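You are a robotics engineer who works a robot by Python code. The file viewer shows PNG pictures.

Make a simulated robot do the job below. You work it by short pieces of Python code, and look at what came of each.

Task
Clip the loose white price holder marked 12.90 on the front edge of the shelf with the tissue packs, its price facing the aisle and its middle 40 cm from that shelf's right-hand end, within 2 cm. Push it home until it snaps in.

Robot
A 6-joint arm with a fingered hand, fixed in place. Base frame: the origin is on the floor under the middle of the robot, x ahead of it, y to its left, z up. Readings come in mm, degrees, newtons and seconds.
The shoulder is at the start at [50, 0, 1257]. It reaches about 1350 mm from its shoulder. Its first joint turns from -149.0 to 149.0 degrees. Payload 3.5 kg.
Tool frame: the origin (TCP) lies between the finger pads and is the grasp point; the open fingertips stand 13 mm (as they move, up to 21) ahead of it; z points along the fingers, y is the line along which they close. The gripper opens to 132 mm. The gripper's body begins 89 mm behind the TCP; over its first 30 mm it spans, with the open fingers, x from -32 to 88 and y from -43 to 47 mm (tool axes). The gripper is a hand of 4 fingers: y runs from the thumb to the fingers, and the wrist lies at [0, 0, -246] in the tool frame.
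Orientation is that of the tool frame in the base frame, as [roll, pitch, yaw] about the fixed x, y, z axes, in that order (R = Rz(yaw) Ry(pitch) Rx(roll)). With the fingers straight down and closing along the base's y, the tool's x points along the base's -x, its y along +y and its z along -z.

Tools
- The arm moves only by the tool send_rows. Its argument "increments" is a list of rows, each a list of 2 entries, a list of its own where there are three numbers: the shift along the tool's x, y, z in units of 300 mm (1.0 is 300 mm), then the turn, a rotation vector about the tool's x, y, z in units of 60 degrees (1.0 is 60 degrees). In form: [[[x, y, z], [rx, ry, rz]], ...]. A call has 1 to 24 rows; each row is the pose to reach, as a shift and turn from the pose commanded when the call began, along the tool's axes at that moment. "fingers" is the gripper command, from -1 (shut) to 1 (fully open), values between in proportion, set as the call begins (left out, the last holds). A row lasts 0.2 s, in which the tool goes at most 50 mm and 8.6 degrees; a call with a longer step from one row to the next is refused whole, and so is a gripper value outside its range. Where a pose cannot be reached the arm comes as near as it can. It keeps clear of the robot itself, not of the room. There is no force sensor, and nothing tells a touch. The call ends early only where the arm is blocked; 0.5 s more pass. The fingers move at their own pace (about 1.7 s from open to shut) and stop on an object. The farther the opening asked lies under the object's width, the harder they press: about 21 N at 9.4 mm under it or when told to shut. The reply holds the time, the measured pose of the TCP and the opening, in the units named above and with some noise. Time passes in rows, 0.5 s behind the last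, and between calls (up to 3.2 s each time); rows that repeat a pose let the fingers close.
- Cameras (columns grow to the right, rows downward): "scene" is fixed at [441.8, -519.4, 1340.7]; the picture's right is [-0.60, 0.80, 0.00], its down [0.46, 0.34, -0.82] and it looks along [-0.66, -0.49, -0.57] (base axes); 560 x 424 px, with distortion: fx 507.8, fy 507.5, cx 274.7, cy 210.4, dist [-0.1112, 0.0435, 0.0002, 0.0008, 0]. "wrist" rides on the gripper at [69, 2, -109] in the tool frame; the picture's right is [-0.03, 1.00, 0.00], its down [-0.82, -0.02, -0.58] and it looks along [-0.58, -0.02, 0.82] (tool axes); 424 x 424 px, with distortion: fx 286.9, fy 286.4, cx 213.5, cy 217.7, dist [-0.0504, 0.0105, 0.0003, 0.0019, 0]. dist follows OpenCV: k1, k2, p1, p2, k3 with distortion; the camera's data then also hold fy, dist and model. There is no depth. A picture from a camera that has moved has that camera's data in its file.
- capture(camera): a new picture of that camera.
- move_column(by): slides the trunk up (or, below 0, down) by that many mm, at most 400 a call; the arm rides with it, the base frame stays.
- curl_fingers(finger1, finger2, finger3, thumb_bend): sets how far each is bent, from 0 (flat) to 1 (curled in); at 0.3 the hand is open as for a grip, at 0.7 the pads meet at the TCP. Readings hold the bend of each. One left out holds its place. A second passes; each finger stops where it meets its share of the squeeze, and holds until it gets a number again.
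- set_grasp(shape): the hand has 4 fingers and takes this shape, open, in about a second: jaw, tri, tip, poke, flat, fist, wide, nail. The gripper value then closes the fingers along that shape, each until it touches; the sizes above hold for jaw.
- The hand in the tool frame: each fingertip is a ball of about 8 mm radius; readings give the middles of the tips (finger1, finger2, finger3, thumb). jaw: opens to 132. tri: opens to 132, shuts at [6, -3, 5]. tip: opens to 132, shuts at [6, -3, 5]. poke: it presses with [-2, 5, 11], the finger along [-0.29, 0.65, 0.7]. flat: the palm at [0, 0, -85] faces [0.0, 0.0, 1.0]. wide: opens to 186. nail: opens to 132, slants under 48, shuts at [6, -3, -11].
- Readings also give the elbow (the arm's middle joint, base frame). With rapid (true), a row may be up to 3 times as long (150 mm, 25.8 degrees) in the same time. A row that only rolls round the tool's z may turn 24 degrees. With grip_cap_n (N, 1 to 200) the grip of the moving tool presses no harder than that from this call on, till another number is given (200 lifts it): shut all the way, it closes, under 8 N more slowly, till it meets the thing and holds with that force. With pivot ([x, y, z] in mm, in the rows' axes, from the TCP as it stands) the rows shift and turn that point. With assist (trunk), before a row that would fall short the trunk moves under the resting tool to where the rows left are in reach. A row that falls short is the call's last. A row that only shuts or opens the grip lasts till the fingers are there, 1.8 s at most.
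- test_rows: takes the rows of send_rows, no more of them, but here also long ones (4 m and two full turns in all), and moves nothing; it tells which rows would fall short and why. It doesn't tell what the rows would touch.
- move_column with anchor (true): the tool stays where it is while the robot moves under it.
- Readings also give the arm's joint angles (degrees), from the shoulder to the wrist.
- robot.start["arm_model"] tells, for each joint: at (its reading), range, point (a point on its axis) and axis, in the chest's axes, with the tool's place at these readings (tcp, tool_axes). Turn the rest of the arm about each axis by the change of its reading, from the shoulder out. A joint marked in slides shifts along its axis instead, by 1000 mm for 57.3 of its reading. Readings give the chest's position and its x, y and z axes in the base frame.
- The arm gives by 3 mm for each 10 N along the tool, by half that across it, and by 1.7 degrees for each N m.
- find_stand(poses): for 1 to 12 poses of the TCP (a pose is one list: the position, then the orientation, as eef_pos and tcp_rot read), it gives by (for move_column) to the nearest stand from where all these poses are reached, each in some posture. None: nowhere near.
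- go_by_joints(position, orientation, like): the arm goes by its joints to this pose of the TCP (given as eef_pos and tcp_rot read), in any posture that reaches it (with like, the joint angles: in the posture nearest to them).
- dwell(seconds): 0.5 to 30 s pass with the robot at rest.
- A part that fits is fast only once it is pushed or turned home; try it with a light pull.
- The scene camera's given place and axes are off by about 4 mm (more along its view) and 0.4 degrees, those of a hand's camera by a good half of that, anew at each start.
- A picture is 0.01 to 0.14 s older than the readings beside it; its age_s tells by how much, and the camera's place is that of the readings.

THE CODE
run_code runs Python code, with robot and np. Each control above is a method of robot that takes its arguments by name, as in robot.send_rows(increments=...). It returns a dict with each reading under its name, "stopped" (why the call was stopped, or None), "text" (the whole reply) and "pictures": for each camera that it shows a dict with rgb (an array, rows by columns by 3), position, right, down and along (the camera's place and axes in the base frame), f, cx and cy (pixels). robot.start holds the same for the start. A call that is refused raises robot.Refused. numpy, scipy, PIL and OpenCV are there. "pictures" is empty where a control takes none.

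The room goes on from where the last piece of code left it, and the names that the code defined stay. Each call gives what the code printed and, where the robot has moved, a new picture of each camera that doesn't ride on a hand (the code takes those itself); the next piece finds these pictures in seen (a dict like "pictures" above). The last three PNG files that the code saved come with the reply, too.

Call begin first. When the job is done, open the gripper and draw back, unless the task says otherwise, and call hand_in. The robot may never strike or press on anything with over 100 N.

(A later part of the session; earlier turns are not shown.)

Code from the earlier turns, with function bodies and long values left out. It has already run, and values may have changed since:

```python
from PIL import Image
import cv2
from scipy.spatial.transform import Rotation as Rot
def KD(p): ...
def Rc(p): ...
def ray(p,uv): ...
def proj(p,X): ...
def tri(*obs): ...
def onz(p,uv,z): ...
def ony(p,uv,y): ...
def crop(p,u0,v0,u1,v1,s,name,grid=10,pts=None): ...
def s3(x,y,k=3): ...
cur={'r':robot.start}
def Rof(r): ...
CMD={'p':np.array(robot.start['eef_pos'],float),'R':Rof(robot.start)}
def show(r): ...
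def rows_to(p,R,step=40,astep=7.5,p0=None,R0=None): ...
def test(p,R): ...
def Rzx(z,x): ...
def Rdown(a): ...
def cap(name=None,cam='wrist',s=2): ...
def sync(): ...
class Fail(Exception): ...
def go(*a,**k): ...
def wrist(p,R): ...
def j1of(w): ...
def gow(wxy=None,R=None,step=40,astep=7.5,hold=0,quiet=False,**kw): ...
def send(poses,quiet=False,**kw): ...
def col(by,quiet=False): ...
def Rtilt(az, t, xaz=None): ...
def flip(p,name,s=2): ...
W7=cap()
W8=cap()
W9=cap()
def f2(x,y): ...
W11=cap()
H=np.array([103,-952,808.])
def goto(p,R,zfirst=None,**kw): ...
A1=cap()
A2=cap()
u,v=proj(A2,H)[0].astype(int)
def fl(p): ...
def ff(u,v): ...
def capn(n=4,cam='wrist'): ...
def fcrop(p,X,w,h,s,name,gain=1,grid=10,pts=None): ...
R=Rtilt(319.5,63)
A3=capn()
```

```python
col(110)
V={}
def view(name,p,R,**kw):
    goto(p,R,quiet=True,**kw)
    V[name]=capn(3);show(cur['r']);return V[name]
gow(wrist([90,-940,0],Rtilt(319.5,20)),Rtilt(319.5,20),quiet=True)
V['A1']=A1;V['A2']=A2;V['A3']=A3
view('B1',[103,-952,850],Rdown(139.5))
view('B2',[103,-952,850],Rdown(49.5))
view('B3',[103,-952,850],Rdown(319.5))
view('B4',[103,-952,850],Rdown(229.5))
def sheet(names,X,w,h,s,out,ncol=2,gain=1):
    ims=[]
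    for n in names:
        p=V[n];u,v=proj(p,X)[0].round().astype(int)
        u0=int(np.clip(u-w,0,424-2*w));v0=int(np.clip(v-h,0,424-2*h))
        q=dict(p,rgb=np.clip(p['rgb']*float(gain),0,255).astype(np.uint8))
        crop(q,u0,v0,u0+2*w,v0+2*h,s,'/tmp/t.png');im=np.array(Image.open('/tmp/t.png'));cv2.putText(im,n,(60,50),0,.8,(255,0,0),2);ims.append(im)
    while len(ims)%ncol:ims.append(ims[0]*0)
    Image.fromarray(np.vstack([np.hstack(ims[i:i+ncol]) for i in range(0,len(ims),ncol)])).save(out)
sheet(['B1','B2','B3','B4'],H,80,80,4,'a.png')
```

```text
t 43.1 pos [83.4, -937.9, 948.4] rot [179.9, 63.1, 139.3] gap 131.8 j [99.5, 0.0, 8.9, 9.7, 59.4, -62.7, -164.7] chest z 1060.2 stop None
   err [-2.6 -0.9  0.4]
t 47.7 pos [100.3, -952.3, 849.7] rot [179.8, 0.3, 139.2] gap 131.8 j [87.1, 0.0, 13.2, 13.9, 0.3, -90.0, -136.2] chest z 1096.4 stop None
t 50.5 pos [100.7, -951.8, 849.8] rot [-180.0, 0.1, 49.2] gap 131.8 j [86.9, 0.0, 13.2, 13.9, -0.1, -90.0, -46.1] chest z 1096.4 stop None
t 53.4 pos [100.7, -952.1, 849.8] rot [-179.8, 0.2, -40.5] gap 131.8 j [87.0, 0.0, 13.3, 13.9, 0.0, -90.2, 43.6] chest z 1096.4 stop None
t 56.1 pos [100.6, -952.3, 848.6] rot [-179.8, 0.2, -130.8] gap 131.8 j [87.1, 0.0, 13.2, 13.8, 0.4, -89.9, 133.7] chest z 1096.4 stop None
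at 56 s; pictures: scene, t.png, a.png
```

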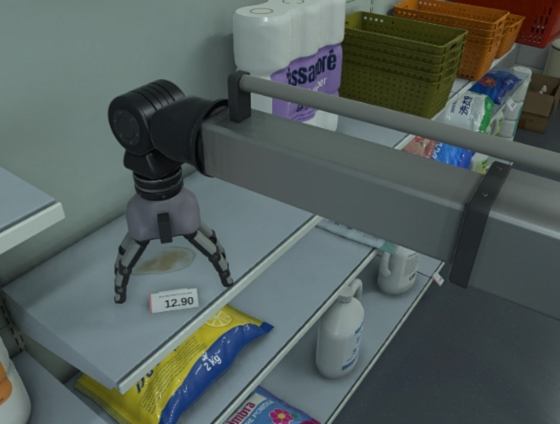

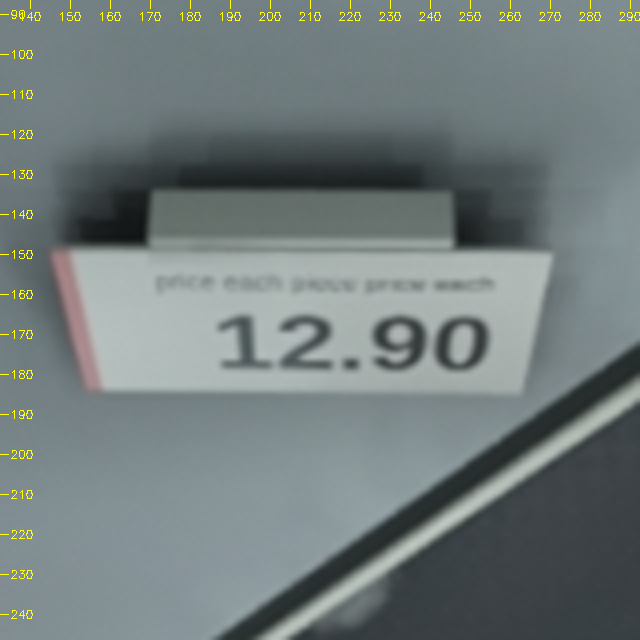

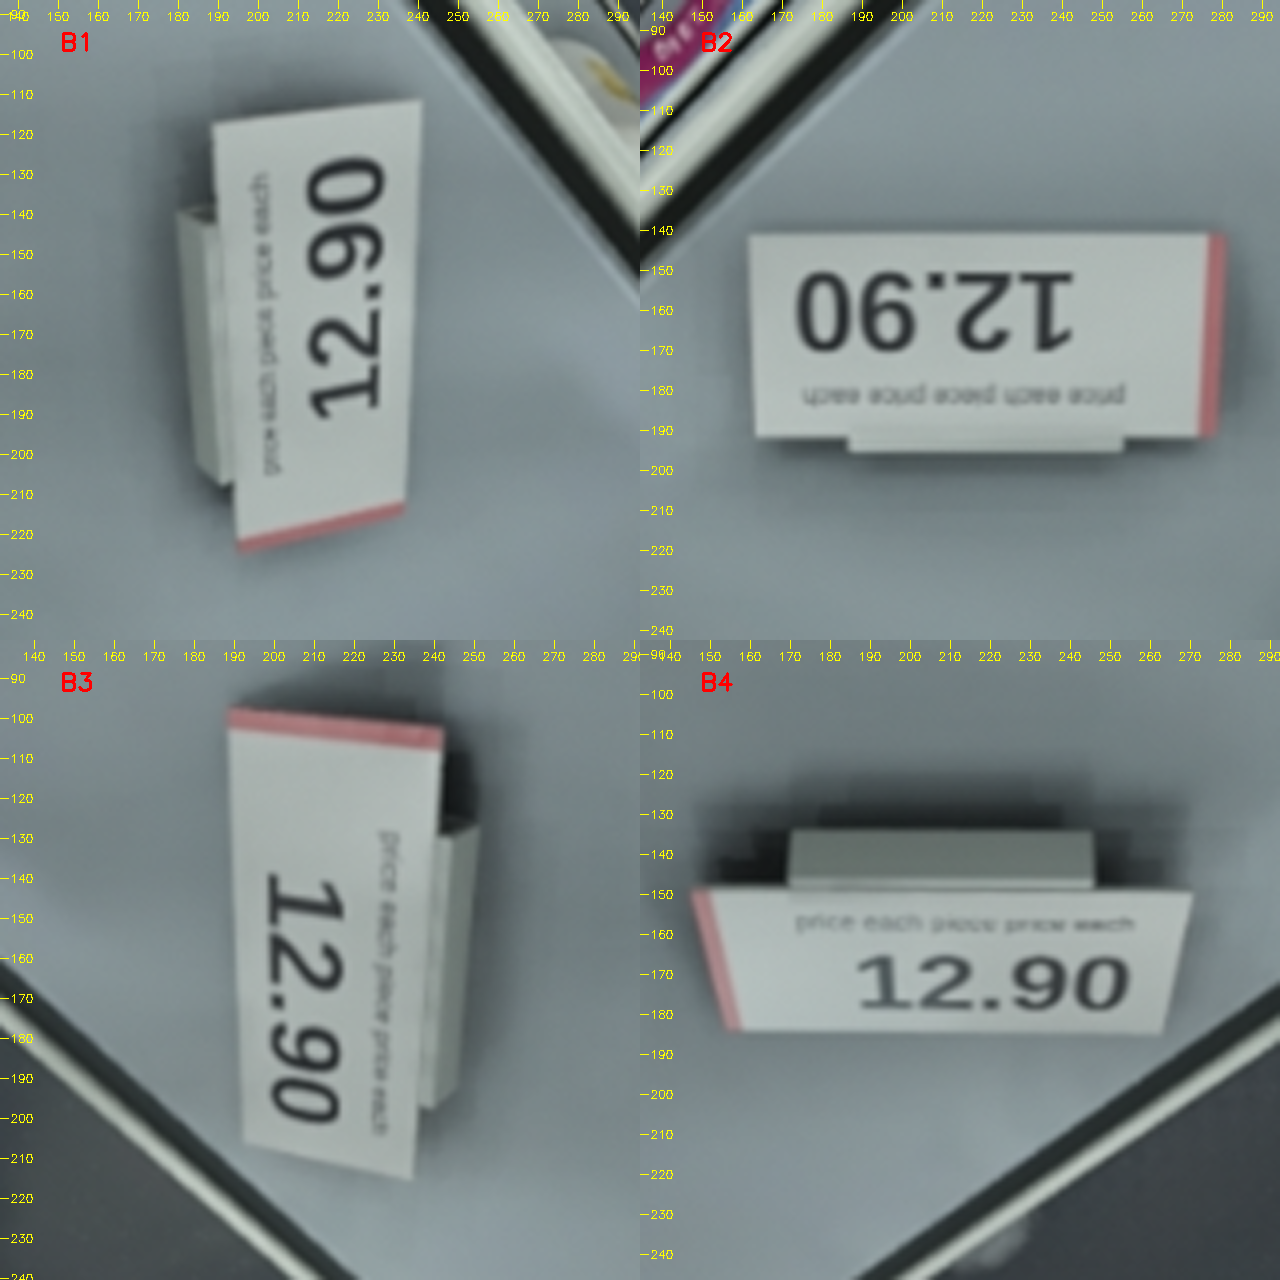

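```python
from scipy.optimize import least_squares
def org(n,X=H,w=80,h=80):
    u,v=proj(V[n],X)[0].round().astype(int);return int(np.clip(u-w,0,424-2*w)),int(np.clip(v-h,0,424-2*h))
raw={'B1':((0,0),dict(TR=(212,124),BR=(422,99),BL=(405,514),TL=(237,554),FR=(204,223),FL=(222,485),KR=(177,212),KL=(196,464))),
'B2':((640,0),dict(BR=(748,235),BL=(1225,233),TL=(1216,436),TR=(755,436),FR=(848,452),FL=(1124,452))),
'B3':((0,640),dict(BL=(227,707),TL=(444,729),TR=(413,1180),BR=(244,1142),FL=(449,835),FR=(433,1109),KL=(479,826),KR=(456,1088))),
'B4':((640,640),dict(TL=(692,889),TR=(1193,893),BR=(1163,1034),BL=(727,1031),KL=(790,830),KR=(1093,831),FL=(789,880),FR=(1095,882)))}
OBS=[]
for n,(o,d) in raw.items():
    u0,v0=org(n)
    for k,(x,y) in d.items(): OBS.append((n,k,np.array([u0+(x-o[0]+.5)/4-.5,v0+(y-o[1]+.5)/4-.5])))
for k,uv in dict(BR=(180.3,289),TR=(237.3,268),TL=(227.5,226.7),BL=(189,241),KR=(246,265.5)).items(): OBS.append(('A2',k,np.array(ff(*uv))))
for k,uv in dict(BR=(175.3,300),KR=(250.5,283),LR=(233.5,295.3),FR=(241,269.5)).items(): OBS.append(('A3',k,np.array(ff(*uv))))
def corr(p,he):
    R=Rc(p);R2=R@Rot.from_rotvec(he[3:6],degrees=True).as_matrix()
    return dict(p,position=np.array(p['position'])+R@he[:3],right=R2[:,0],down=R2[:,1],along=R2[:,2])
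# holder frame: X right (text), Y up (text), Z out of the face; origin at the face centre
def model(d):
    w,h,bw,bt,f0,bd,ly,lz=d
    return dict(TL=[-w/2,h/2,0],TR=[w/2,h/2,0],BL=[-w/2,-h/2,0],BR=[w/2,-h/2,0],FL=[-bw/2,h/2+bt,-f0],FR=[bw/2,h/2+bt,-f0],KL=[-bw/2,h/2+bt,-bd],KR=[bw/2,h/2+bt,-bd],LR=[bw/2,h/2-ly,-lz],LL=[-bw/2,h/2-ly,-lz])
R0h=np.stack([[-.76,.65,0],[-.65*.91,-.76*.91,.41],np.cross([-.76,.65,0],[-.65*.91,-.76*.91,.41])],1)
names=sorted({o[0] for o in OBS})
def res(x):
    he=x[:6];Rh=Rot.from_rotvec(x[9:12]).as_matrix();M=model(x[12:20]);out=[]
    cams={n:corr(corr(V[n],x[20+6*i:26+6*i]),he) for i,n in enumerate(names)}
    for n,k,uv in OBS: out+=list((proj(cams[n],x[6:9]+Rh@M[k])[0]-uv)/.4)
    out+=list(he[:3]/2.5)+list(he[3:]/.3)
    for i in range(len(names)): out+=list(x[20+6*i:23+6*i]/.4)+list(x[23+6*i:26+6*i]/.08)
    return np.array(out)
x0=np.r_[np.zeros(6),H,Rot.from_matrix(R0h).as_rotvec(),70,28,42,1,0,8,8,9,np.zeros(6*len(names))]
so=least_squares(res,x0);x=so.x
np.set_printoptions(precision=2,suppress=True)
sd=np.sqrt(np.diag(np.linalg.inv(so.jac.T@so.jac)))
print('he',x[:6],sd[:6]);print('pos',x[6:9],sd[6:9]);Rh=Rot.from_rotvec(x[9:12]).as_matrix();print(Rh,np.degrees(np.arctan2(Rh[1,0],Rh[0,0])),np.degrees(np.arcsin(Rh[2,1])));print('dims',x[12:20],sd[12:20]);print('rms px',np.sqrt(np.mean(so.fun[:2*len(OBS)]**2))*.4)
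print(x[20:].reshape(-1,6))
HE=x[:6].copy();DIM=x[12:20].copy();Hp=x[6:9].copy();HR=Rh.copy()
for k,v in model(DIM).items():print(k,Hp+HR@v)
```

```text
he [ 0.51 -0.99 -1.58  0.26 -0.23 -0.63] [0.6  0.76 2.35 0.18 0.22 0.22]
pos [ 104.03 -954.09  806.72] [0.23 0.22 0.67]
[[-0.75 -0.61  0.26]
 [ 0.66 -0.69  0.29]
 [ 0.    0.38  0.92]] 138.3384451354036 22.54437802548456
dims [67.5  29.32 40.74  2.63  0.09  8.16  6.13  9.97] [1.05 0.46 0.65 0.12 0.2  0.21 0.26 0.28]
rms px 0.7483873511689196
[[-0.41  0.2   0.33 -0.03 -0.1   0.01]
 [ 0.66 -0.09 -0.27 -0.    0.07 -0.01]
 [-0.42  0.05  0.36  0.02 -0.07  0.05]
 [-0.54  0.26 -0.48 -0.02 -0.07  0.02]
 [ 0.22 -0.49 -0.48  0.06  0.06 -0.07]
 [ 0.49  0.04  0.49 -0.01  0.09 -0.05]]
TL [ 120.25 -986.64  812.32]
TR [  69.82 -941.77  812.36]
BL [ 138.24 -966.41  801.08]
BR [  87.81 -921.54  801.12]
FL [ 108.61 -979.59  813.25]
FR [  78.18 -952.51  813.27]
KL [ 106.55 -981.9   805.79]
KR [  76.12 -954.82  805.82]
LR [  81.03 -949.29  800.79]
LL [ 111.47 -976.37  800.77]
at 56 s; pictures: none, as the robot has not moved
```

```python
col(80,quiet=True)
def grip(f,n=1,**kw):
    r=robot.send_rows(increments=[[[0,0,0],[0,0,0]]]*n,fingers=float(f),**kw);cur['r']=r;return r
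ims=[]
for sh in ('jaw','tip','nail'):
    robot.set_grasp(shape=sh)
    for f in (0.3,0.0,-0.5,-0.65):
        r=grip(f)
        print(sh,f,r['finger_gap'],r['bend'],r['fingertips'])
        if f in(0.0,-0.5): ims.append(cap()['rgb'])
im=np.vstack([np.hstack(ims[0::2]),np.hstack(ims[1::2])])
Image.fromarray(im).resize((1590,1060),Image.BICUBIC).save('a.png')
```

```text
jaw 0.3 87.4 [0.44, 0.44, 0.44, 0.44] [[18.0, 50.9, 5.6], [-18.2, 51.5, 6.3], [-17.8, -51.0, 6.0], [17.6, -51.8, 5.5]]
jaw 0.0 65.6 [0.5, 0.5, 0.5, 0.5] [[17.5, 40.7, 4.7], [-17.9, 41.8, 4.3], [-18.6, -40.8, 5.1], [18.2, -41.2, 5.5]]
jaw -0.5 32.1 [0.63, 0.63, 0.63, 0.6] [[18.6, 19.9, 3.9], [-18.3, 19.5, 3.7], [-17.6, -19.8, 3.8], [18.3, -22.0, 4.4]]
jaw -0.65 22.2 [0.68, 0.68, 0.68, 0.63] [[18.4, 13.5, 3.0], [-17.2, 14.6, 3.0], [-17.6, -13.4, 2.8], [17.6, -15.7, 4.8]]
tip 0.3 85.0 [0.44, 0.44, 0.44, 0.44] [[18.3, 49.8, 5.5], [-18.4, 50.5, 4.9], [-18.0, -50.9, 5.1], [18.2, -51.4, 5.0]]
tip 0.0 64.6 [0.5, 0.5, 0.5, 0.5] [[18.2, 39.9, 5.4], [-18.6, 40.4, 4.9], [-18.2, -39.7, 5.2], [18.0, -39.8, 5.1]]
tip -0.5 32.0 [0.61, 0.61, 0.61, 0.6] [[18.1, 23.5, 5.1], [-17.1, 22.8, 4.9], [-18.3, -23.1, 5.1], [18.2, -24.2, 5.2]]
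tip -0.65 21.8 [0.66, 0.66, 0.66, 0.63] [[17.4, 15.1, 3.8], [-18.5, 15.3, 3.6], [-17.7, -15.1, 4.2], [18.3, -17.5, 4.5]]
nail 0.3 87.8 [0.44, 0.44, 0.44, 0.43] [[18.5, 50.6, 5.3], [-17.6, 49.9, 6.3], [-18.4, -50.1, 5.9], [17.9, -51.9, 6.1]]
nail 0.0 67.8 [0.58, 0.58, 0.58, 0.52] [[18.4, 30.2, 1.5], [-17.4, 29.6, 1.7], [-17.8, -29.8, 0.8], [18.0, -34.4, 3.7]]
nail -0.5 33.9 [0.65, 0.65, 0.65, 0.49] [[17.7, 24.1, -11.1], [-17.8, 24.0, -10.9], [-18.6, -24.0, -10.6], [18.1, -25.1, -11.2]]
nail -0.65 21.3 [0.69, 0.69, 0.69, 0.52] [[17.2, 19.6, -10.9], [-18.3, 18.4, -11.1], [-17.2, -18.9, -11.0], [17.8, -18.9, -11.0]]
at 76 s; pictures: scene, a.png
```

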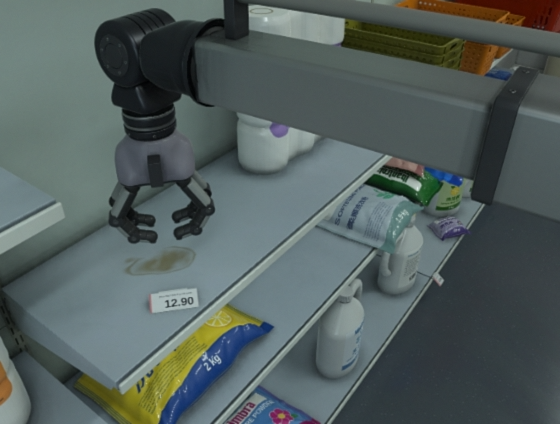

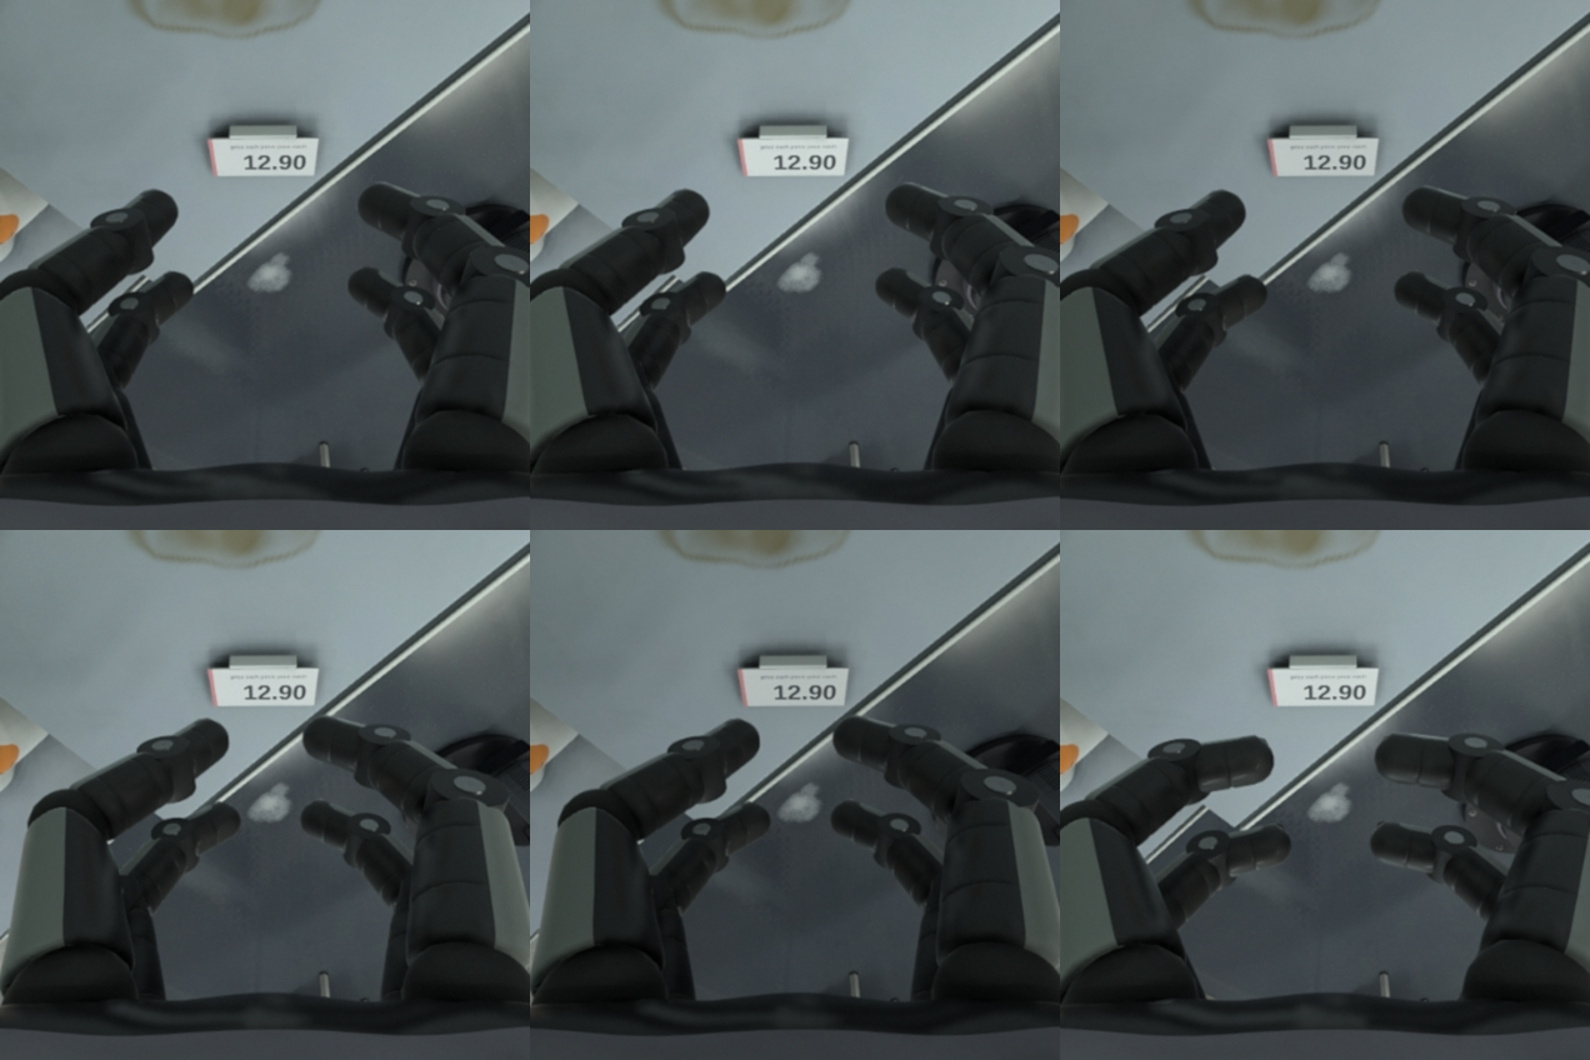

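```python
for f in (-0.3,-0.4,-0.55):
    grip(f);r=robot.dwell(seconds=1.0)
    print(f,r['finger_gap'],r['bend'],r['fingertips'])
N1=capn(4)
q=dict(N1,rgb=np.clip((N1['rgb']/255.)**.6*300,0,255).astype(np.uint8))
crop(q,90,140,350,280,5,'a.png',grid=20)
q=capn(4,'scene');q['rgb']=np.clip((q['rgb']/255.)**.6*300,0,255).astype(np.uint8)
crop(q,100,170,225,255,9,'b.png')
crop(V['B1'],215,60,325,170,9,'c.png')
```

```text
-0.3 47.6 [0.6, 0.6, 0.6, 0.42] [[17.7, 30.5, -10.3], [-18.3, 30.9, -10.0], [-17.6, -30.7, -9.9], [17.4, -30.9, -10.7]]
-0.4 38.8 [0.62, 0.62, 0.62, 0.47] [[18.3, 27.3, -10.4], [-19.0, 26.5, -11.5], [-18.2, -26.6, -11.2], [18.1, -28.2, -10.8]]
-0.55 28.1 [0.66, 0.66, 0.66, 0.51] [[18.5, 21.7, -11.5], [-18.4, 21.4, -11.2], [-18.1, -22.3, -11.1], [17.7, -22.0, -9.5]]
at 81 s; pictures: scene, a.png, b.png, c.png
```

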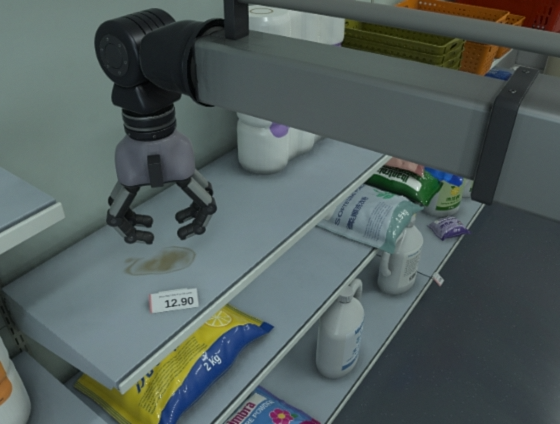

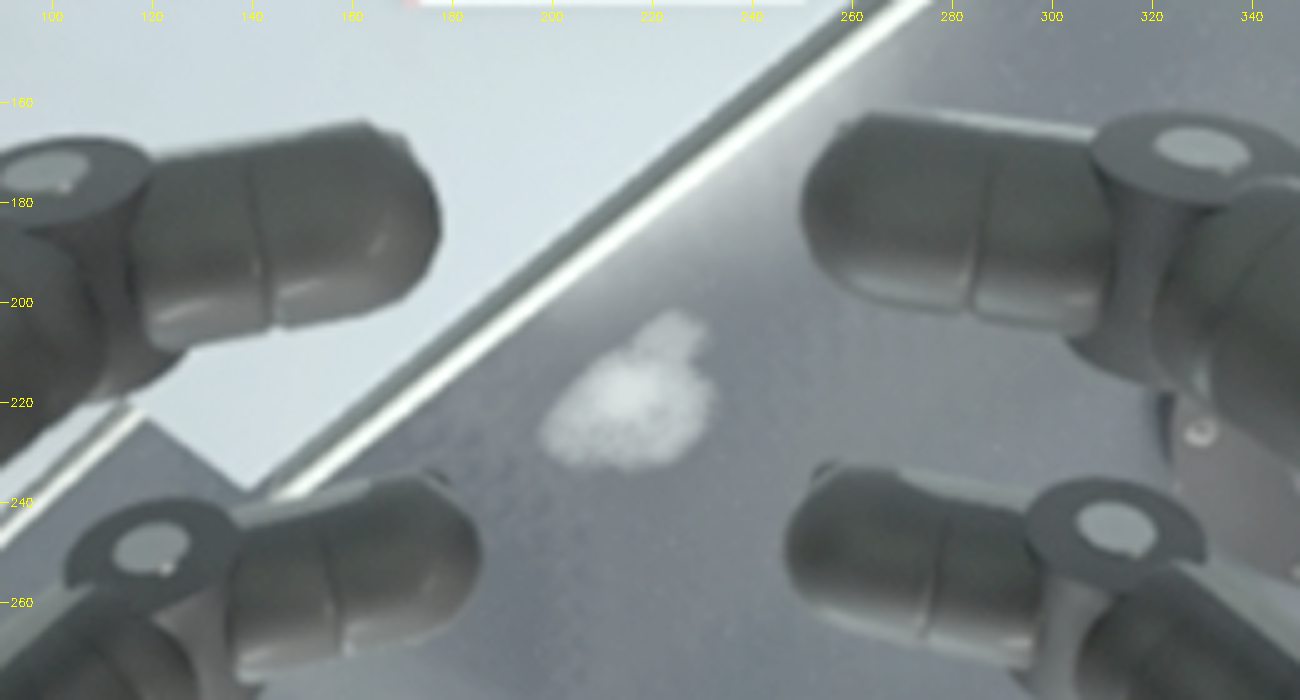

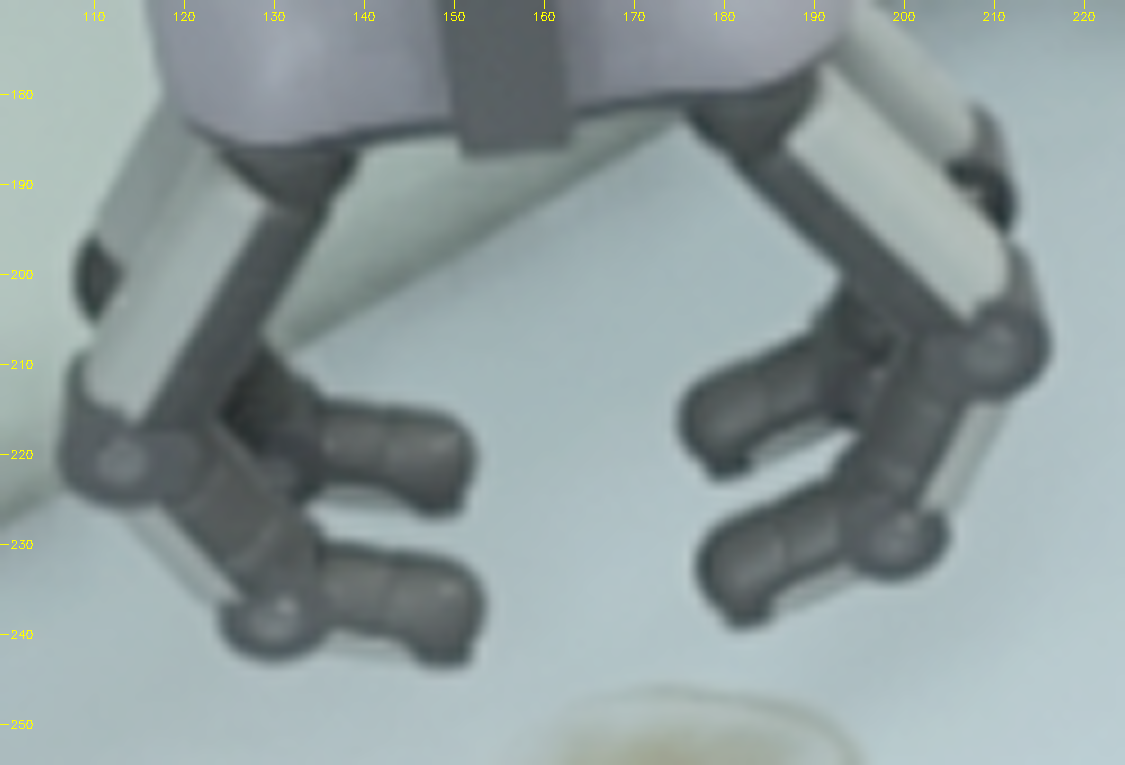

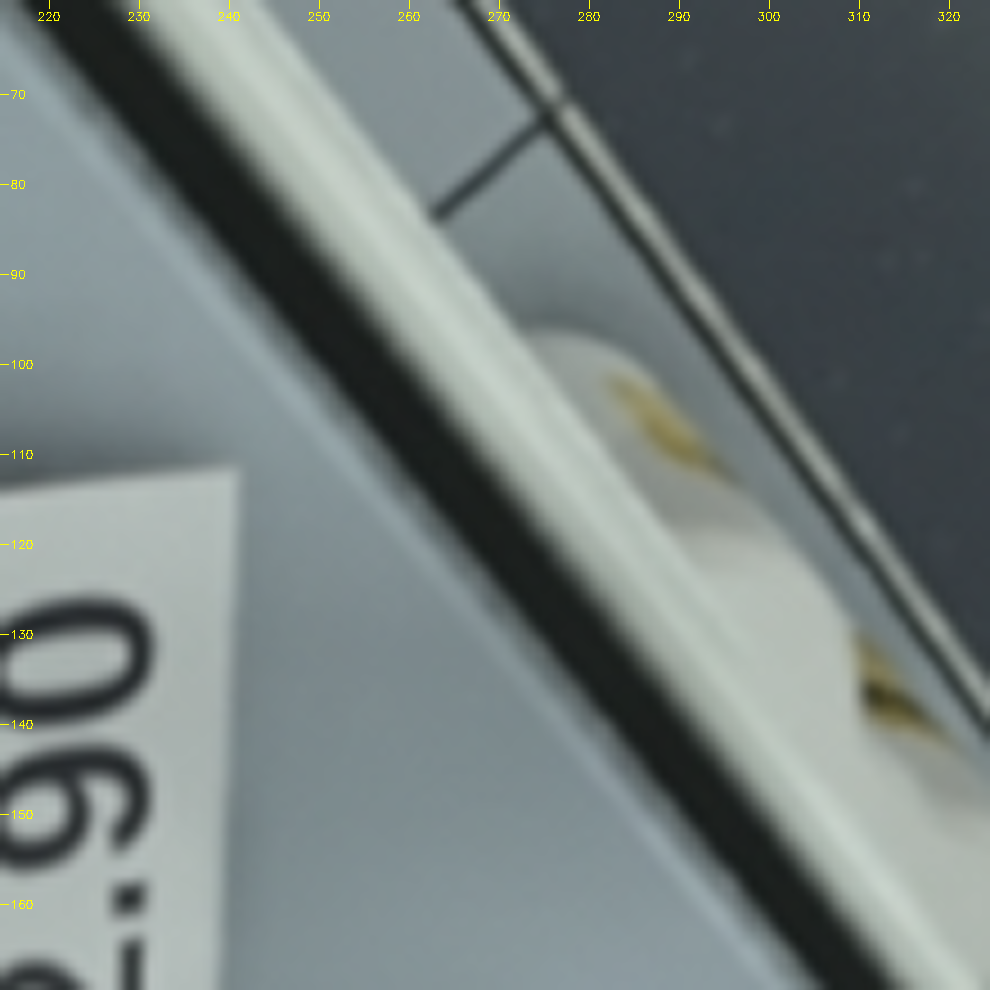

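```python
c=lambda p:corr(p,HE)
print('green stack',tri((c(W8),f2(300,460)),(c(W7),f2(192,580)),(c(W9),f2(610,512))))
print('purple base',tri((c(W8),f2(420,428)),(c(W7),f2(300,542))), onz(c(W8),f2(620,457),650))
print('tp top',tri((c(W8),f2(399,575)),(c(W7),f2(271,670))),tri((c(W8),f2(594,628)),(c(W7),f2(408,723))),tri((c(W8),f2(305,559)),(c(W7),f2(200,650)),(c(W9),f2(573,623))))
robot.set_grasp(shape='jaw');grip(1)
def Rtop(t,az=270): return Rtilt(az,t,xaz=az)
gow([100,-600],Rdown(270))
gow([450,-520],Rtop(35))
print(wrist(CMD['p'],CMD['R']),CMD['p'])
view('C0',[450,-700,740],Rtop(35),zfirst=True)
flip(V['C0'],'a.png')
```

```text
green stack (array([ 850.87, -931.28,  660.19]), [2.0, 1.5, 1.0])
purple base (array([  781.25, -1068.57,   654.25]), [1.3, 1.1]) [  559.86 -1090.75   650.  ]
tp top (array([ 753.26, -948.41,  536.96]), [1.2, 0.9]) (array([ 553.88, -944.09,  539.33]), [1.0, 0.8]) (array([ 866.4 , -941.19,  533.35]), [0.7, 0.8, 1.9])
t 84.6 pos [98.5, -598.0, 926.7] rot [-179.8, -0.2, -89.9] gap 131.2 j [85.5, 0.0, 3.1, 3.6, 0.1, -89.8, 94.4] chest z 1175.5 stop None
   err [-1.5  2.  -3.3] 0.3
t 87.7 pos [446.9, -660.1, 974.6] rot [-179.9, -34.9, -90.1] gap 131.2 j [52.6, 0.0, 4.8, 5.3, -22.9, -63.1, 133.1] chest z 1176.2 stop None
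   err [-3.1   1.23  0.04] 0.14
[ 450.  -520.  1176.4] [ 450.   -661.33  974.56]
t 91.3 pos [447.3, -700.9, 740.2] rot [-179.8, -35.2, -90.2] gap 131.2 j [54.6, 0.0, 5.6, 6.1, -22.1, -61.8, 131.1] chest z 940.1 stop None
at 91 s; pictures: scene, a.png
```

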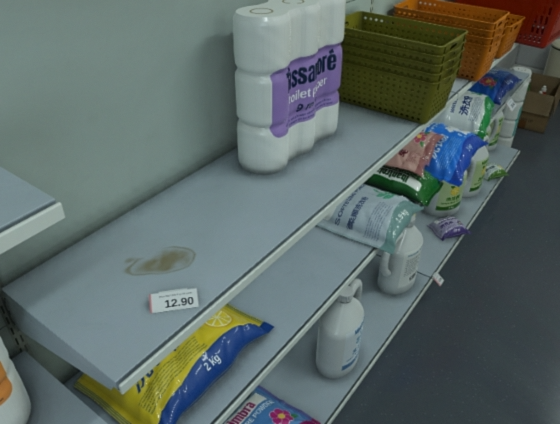

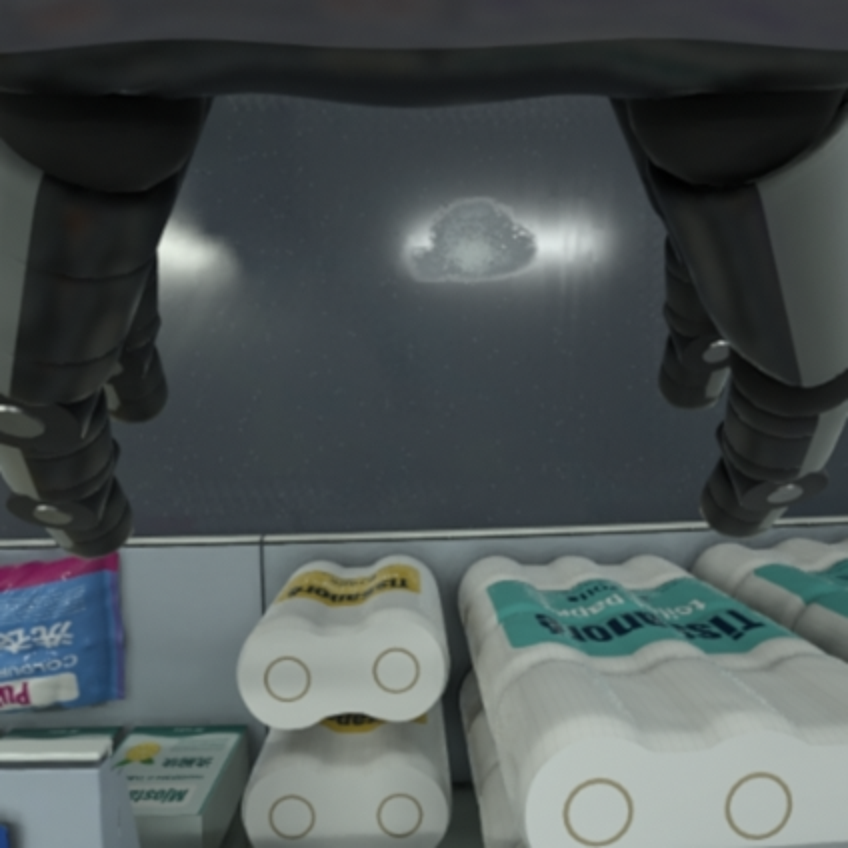

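```python
def meas(n=4):
    rs=[robot.dwell(seconds=0.5) for i in range(n)]
    p=np.mean([r['eef_pos'] for r in rs],0);R=Rot.from_matrix([Rof(r) for r in rs]).mean().as_matrix()
    cur['r']=rs[-1];cur['tips']=np.mean([r['fingertips'] for r in rs],0)
    return p,R
def resync(n=5):
    p,R=meas(n);print('resync',p-CMD['p'],Rot.from_matrix(R@CMD['R'].T).as_rotvec(degrees=True));CMD['p'],CMD['R']=p,R
resync()
view('C1',[300,-835,700],Rtop(35))
view('C2',[655,-912,690],Rtop(35))
view('C3',[655,-850,690],Rtop(35))
Image.fromarray(np.hstack([V[k]['rgb'] for k in('C1','C2','C3')])).resize((1908,636),Image.BICUBIC).save('a.png')
```

```text
resync [-2.8  -0.7   0.22] [-0.3  -0.16 -0.08]
t 96.5 pos [300.1, -833.8, 699.7] rot [179.9, -34.7, -89.9] gap 131.2 j [70.2, 0.0, 7.1, 7.6, -13.3, -57.5, 113.8] chest z 901.2 stop None
t 99.8 pos [653.4, -910.9, 687.3] rot [179.9, -34.7, -89.9] gap 131.2 j [51.9, 0.0, 14.1, 14.5, -23.3, -63.3, 133.7] chest z 889.6 stop None
t 100.7 pos [654.4, -848.6, 689.3] rot [180.0, -35.0, -90.0] gap 131.2 j [49.5, 0.0, 12.7, 13.1, -24.4, -64.2, 136.1] chest z 890.0 stop None
at 101 s; pictures: scene, a.png
```

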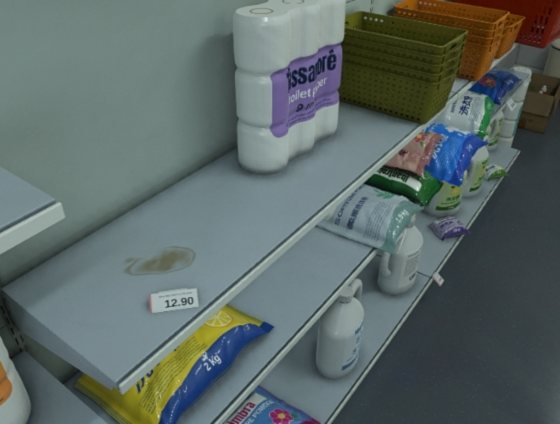

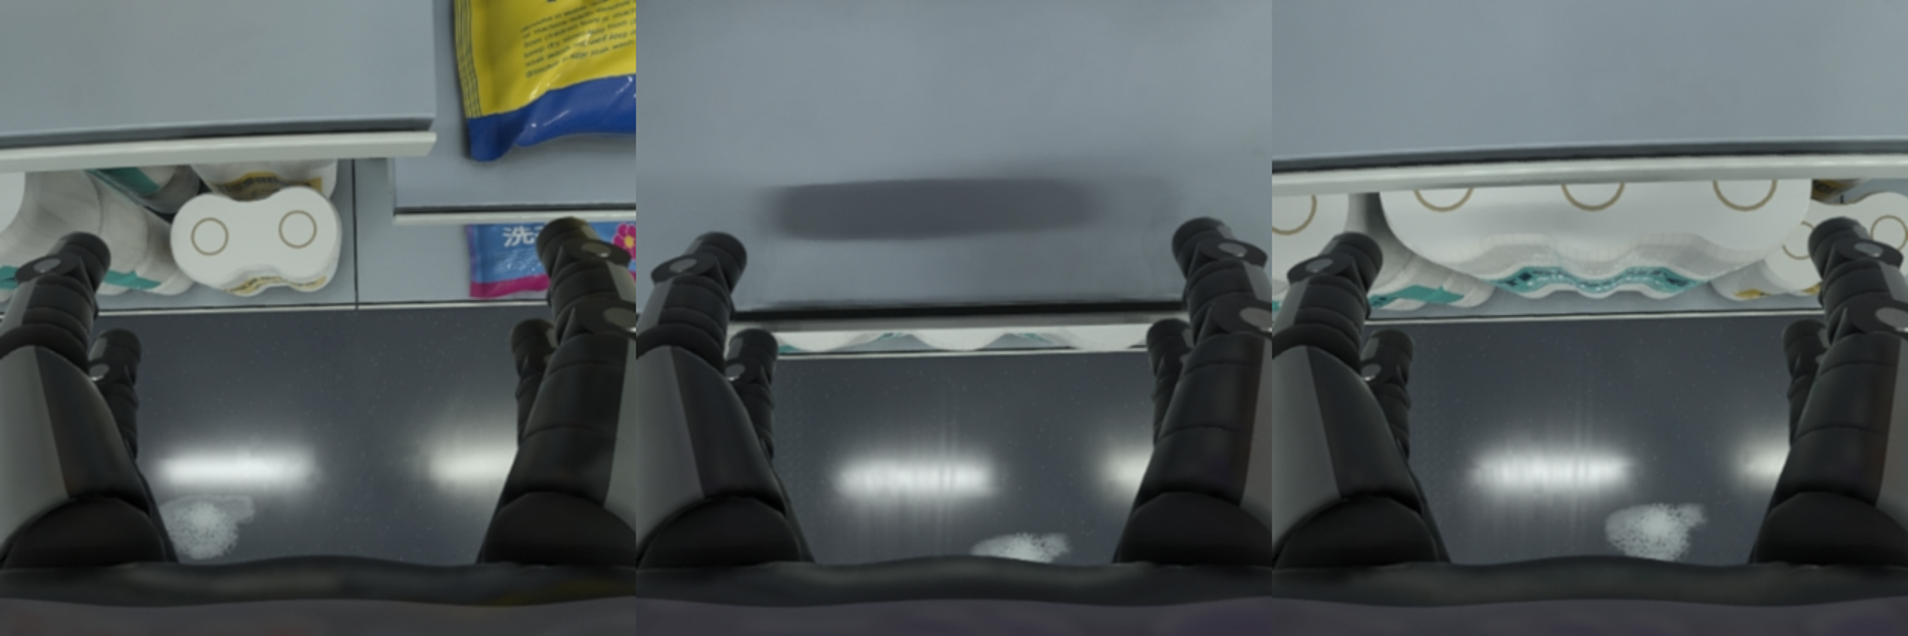

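```python
def Rplace(e):  # tool points at the shelf, e degrees below level, tool x = +x
    return Rzx([0,-np.cos(np.radians(e)),-np.sin(np.radians(e))],[1,0,0])
gow([655,-600],Rtop(35),quiet=True)
gow([655,-600],Rplace(45),quiet=True)
view('C4',[655,-850,665],Rplace(22),zfirst=False)
gow([655,-560],quiet=True)
gow([655,-560],Rtilt(270,55),quiet=True)
view('C5',[655,-862,650],Rtilt(270,55),zfirst=True)
gow([560,-560],quiet=True)
gow([50,-590],Rtilt(300,55),quiet=True)
view('C6',[215,-830,660],Rtilt(305,55),zfirst=True)
Image.fromarray(np.hstack([V[k]['rgb'] for k in('C4','C5','C6')])).resize((1908,636),Image.BICUBIC).save('a.png')
fcrop(V['C6'],[253,-912,642],50,45,10,'b.png',gain=1.3)
```

```text
t 108.1 pos [653.8, -847.2, 664.5] rot [112.2, -0.1, 0.1] gap 131.2 j [45.7, 0.0, 10.9, 11.2, -59.7, -48.4, 68.9] chest z 757.1 stop None
t 114.0 pos [654.7, -859.4, 648.7] rot [179.5, 54.8, 89.7] gap 131.2 j [47.5, 0.0, 11.7, 12.0, -43.7, -53.0, -32.0] chest z 790.7 stop None
t 120.7 pos [216.3, -831.5, 658.8] rot [179.9, 55.0, 125.2] gap 131.2 j [85.7, 0.0, 5.3, 5.5, 36.1, -45.4, -136.1] chest z 800.1 stop None
at 121 s; pictures: scene, a.png, b.png
```

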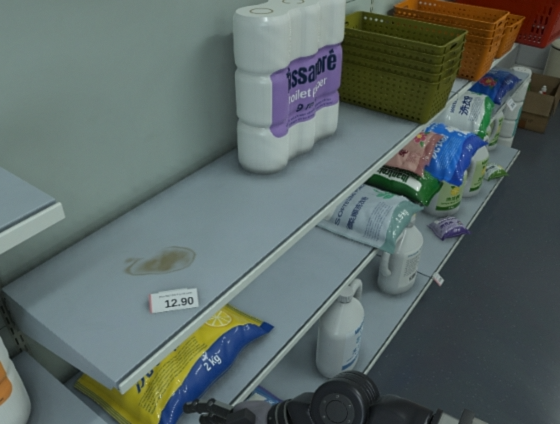

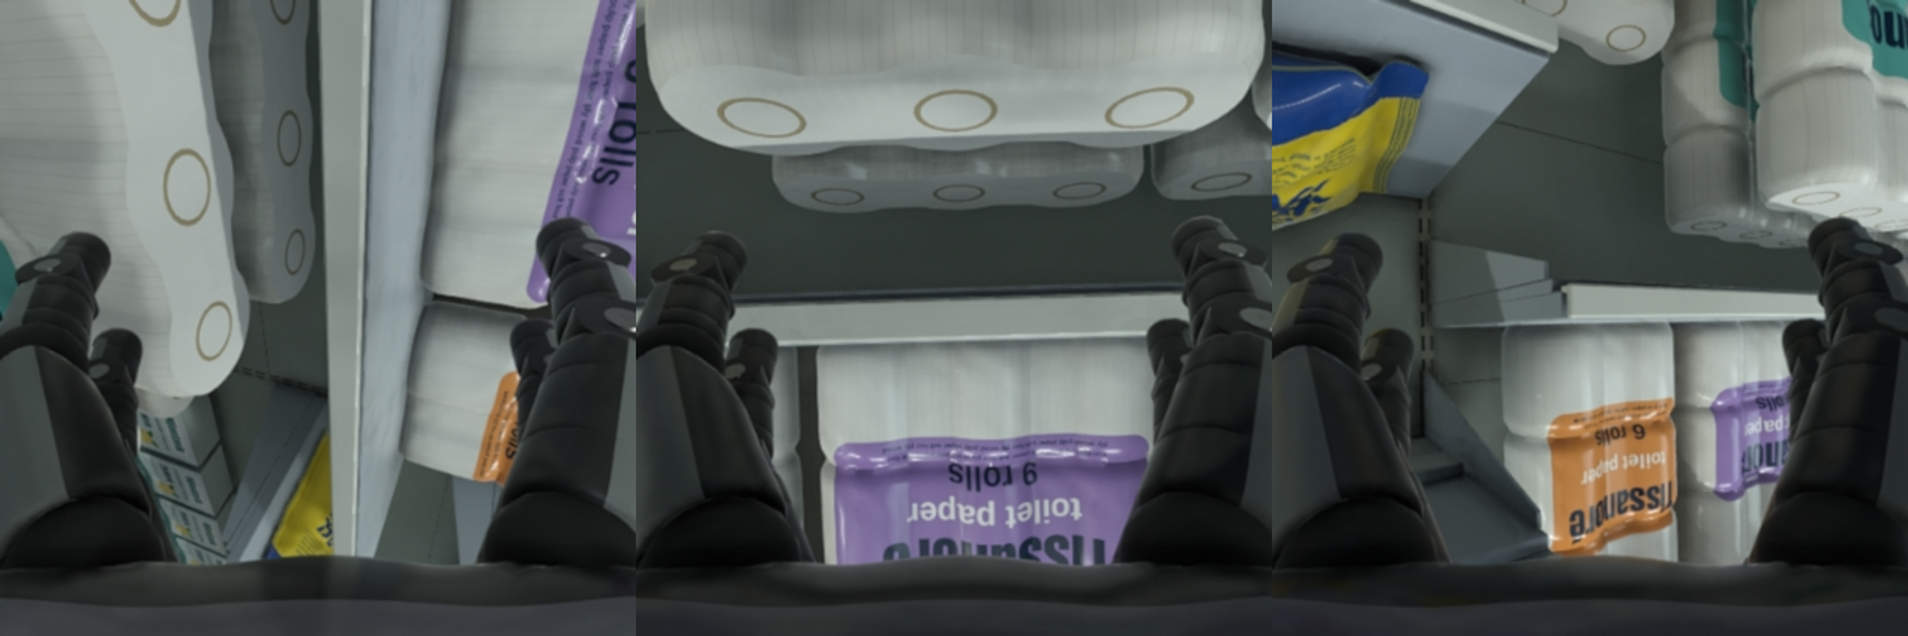

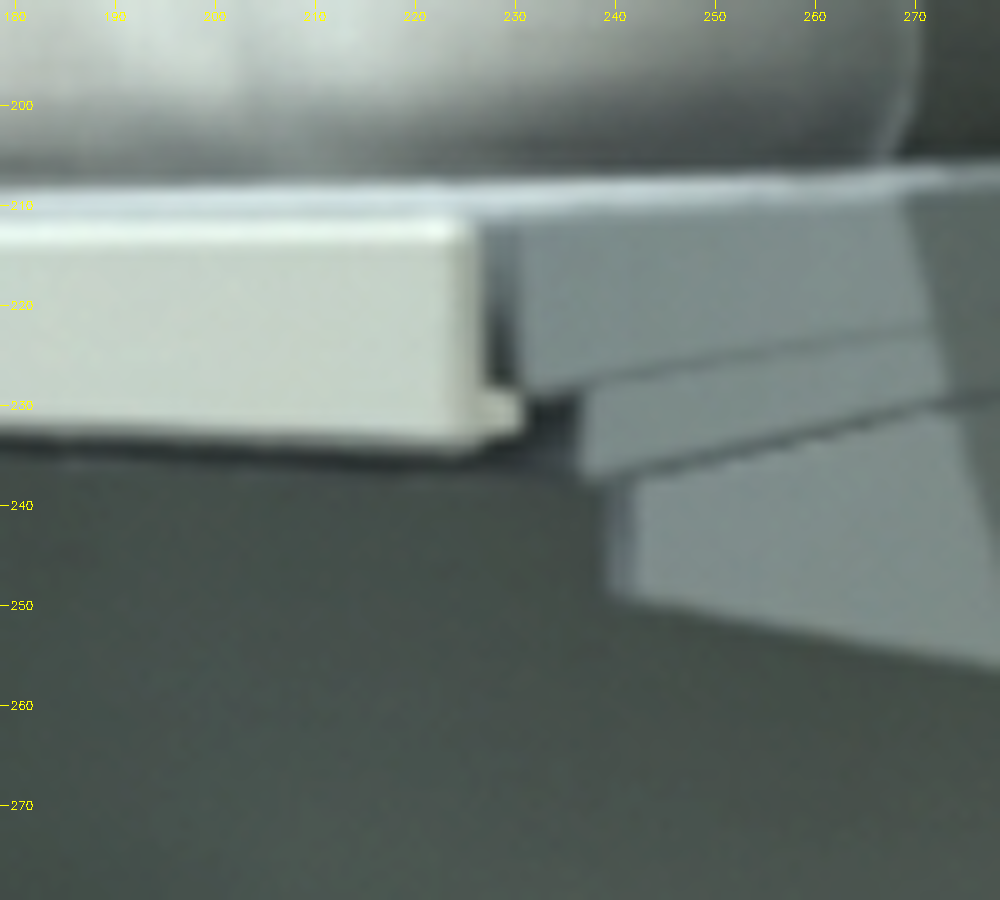

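```python
from scipy.ndimage import map_coordinates
def samp(p,P):
    uv=proj(p,P);g=p['rgb'].astype(float).mean(2)
    return map_coordinates(g,[uv[:,1],uv[:,0]],order=3,mode='nearest')
def prof_y(p,xs,ys,z): return np.mean([samp(p,[[x,y,z] for y in ys]) for x in xs],0)
def prof_z(p,xs,y,zs): return np.mean([samp(p,[[x,y,z] for z in zs]) for x in xs],0)
def plot(series,name,w=1200,h=260):
    ims=[]
    for lab,t,v in series:
        im=np.full((h,w,3),255,np.uint8);X=lambda a:int((a-t[0])/(t[-1]-t[0])*(w-1))
        for a in range(int(np.ceil(min(t))),int(max(t))+1):
            cv2.line(im,(X(a),0),(X(a),h),(200,200,200) if a%5==0 else (238,238,238),1)
            if a%5==0:cv2.putText(im,str(a),(X(a)-16,h-5),0,.45,(0,0,0),1)
        cv2.polylines(im,[np.array([[X(a),int(h-20-b/255*(h-25))] for a,b in zip(t,v)])],False,(200,0,0),2)
        cv2.putText(im,lab,(5,18),0,.6,(0,0,200),2);ims.append(im)
    Image.fromarray(np.vstack(ims)).save(name)
ys=np.arange(-930,-890,.1);zs=np.arange(620,660,.1);xs=np.arange(635,676,2)
plot([('C2 y',ys,prof_y(c(V['C2']),xs,ys,650)),('C3 y',ys,prof_y(c(V['C3']),xs,ys,650)),('C5 z',zs,prof_z(c(V['C5']),xs,-905,zs)),('C4 z',zs,prof_z(c(V['C4']),xs,-905,zs)),('B1 y',ys,prof_y(c(V['B1']),np.arange(40,70,2),ys,800))],'a.png')
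for k in ('C2','C3','C4','C5'):print(k,c(V[k])['position'])
crop(V['C1'],250,60,310,120,14,'b.png')
```

```text
C2 [ 651.54 -905.59  818.56]
C3 [ 652.74 -844.39  818.26]
C4 [ 723.31 -746.55  706.59]
C5 [ 656.66 -728.93  653.92]
at 121 s; pictures: a.png, b.png
```

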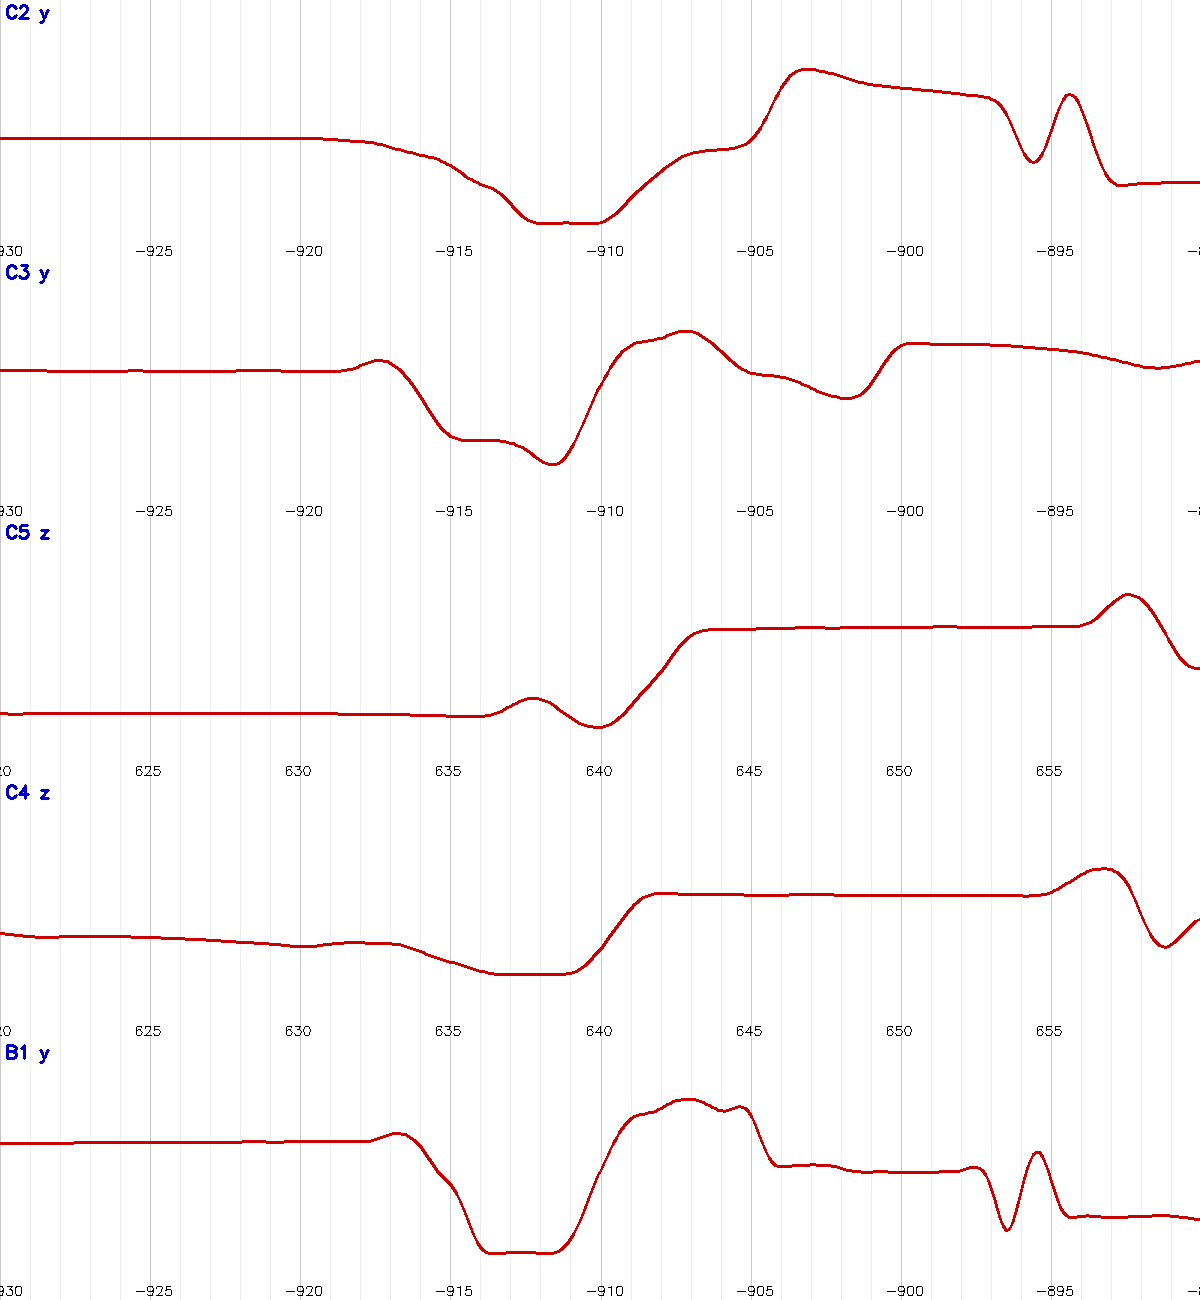

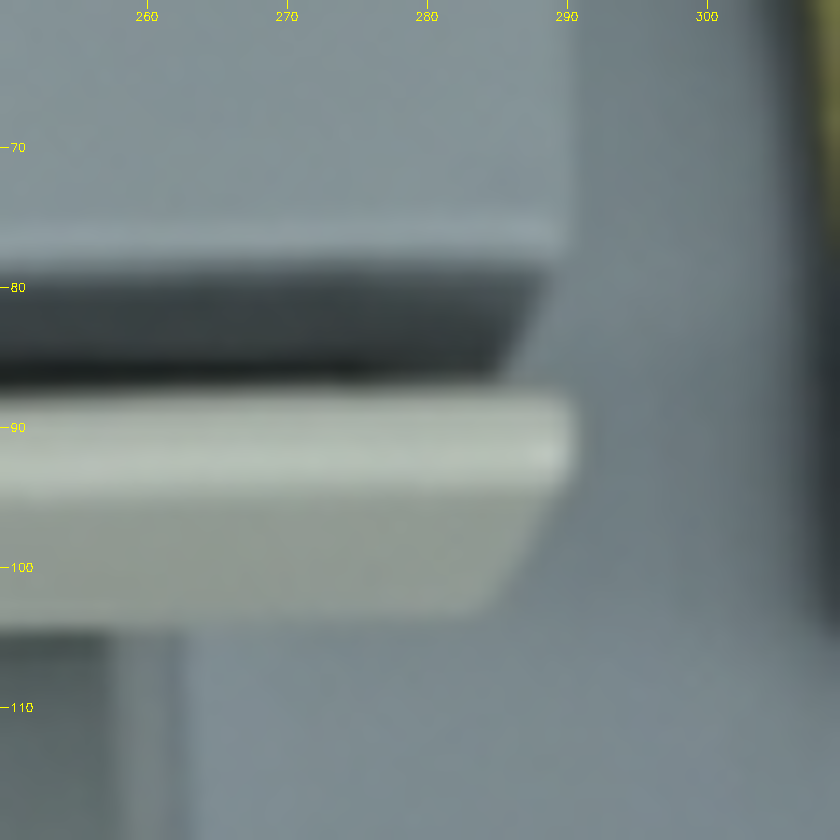

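```python
print('top corner',tri((c(V['C1']),(290.3,93.5)),(c(V['C6']),ff(224,211.5))))
print('bottom corner',tri((c(V['C1']),(284.8,103.5)),(c(V['C6']),ff(224,234.5))))
print('board corner',tri((c(V['C1']),(290,77.5)),(c(V['C6']),ff(230.5,211))))
ys=np.arange(-925,-895,.1);zs=np.arange(635,665,.1)
plot([('C2 y',ys,prof_y(c(V['C2']),xs,ys,658)),('C3 y',ys,prof_y(c(V['C3']),xs,ys,658)),('C5 z',zs,prof_z(c(V['C5']),xs,-904.5,zs)),('C4 z',zs,prof_z(c(V['C4']),xs,-904.5,zs))],'a.png')
gow([80,-560],Rtilt(300,45),quiet=True)
col(380,quiet=True)
gow([90,-600],Rdown(30),quiet=True)
gow([100,-700],Rdown(318.3))
```

```text
top corner (array([ 253.23, -904.31,  657.99]), [2.0, 1.5])
bottom corner (array([ 253.09, -904.59,  641.17]), [1.0, 0.8])
board corner (array([ 253.27, -914.03,  658.11]), [2.0, 1.4])
t 132.5 pos [100.8, -700.2, 934.4] rot [-179.6, 0.4, -41.5] gap 131.2 j [85.8, 0.0, 6.3, 6.5, 0.0, -90.4, 45.6] chest z 1180.6 stop None
   err [ 0.8  -0.2  -0.53] 0.6
at 133 s; pictures: scene, a.png
```

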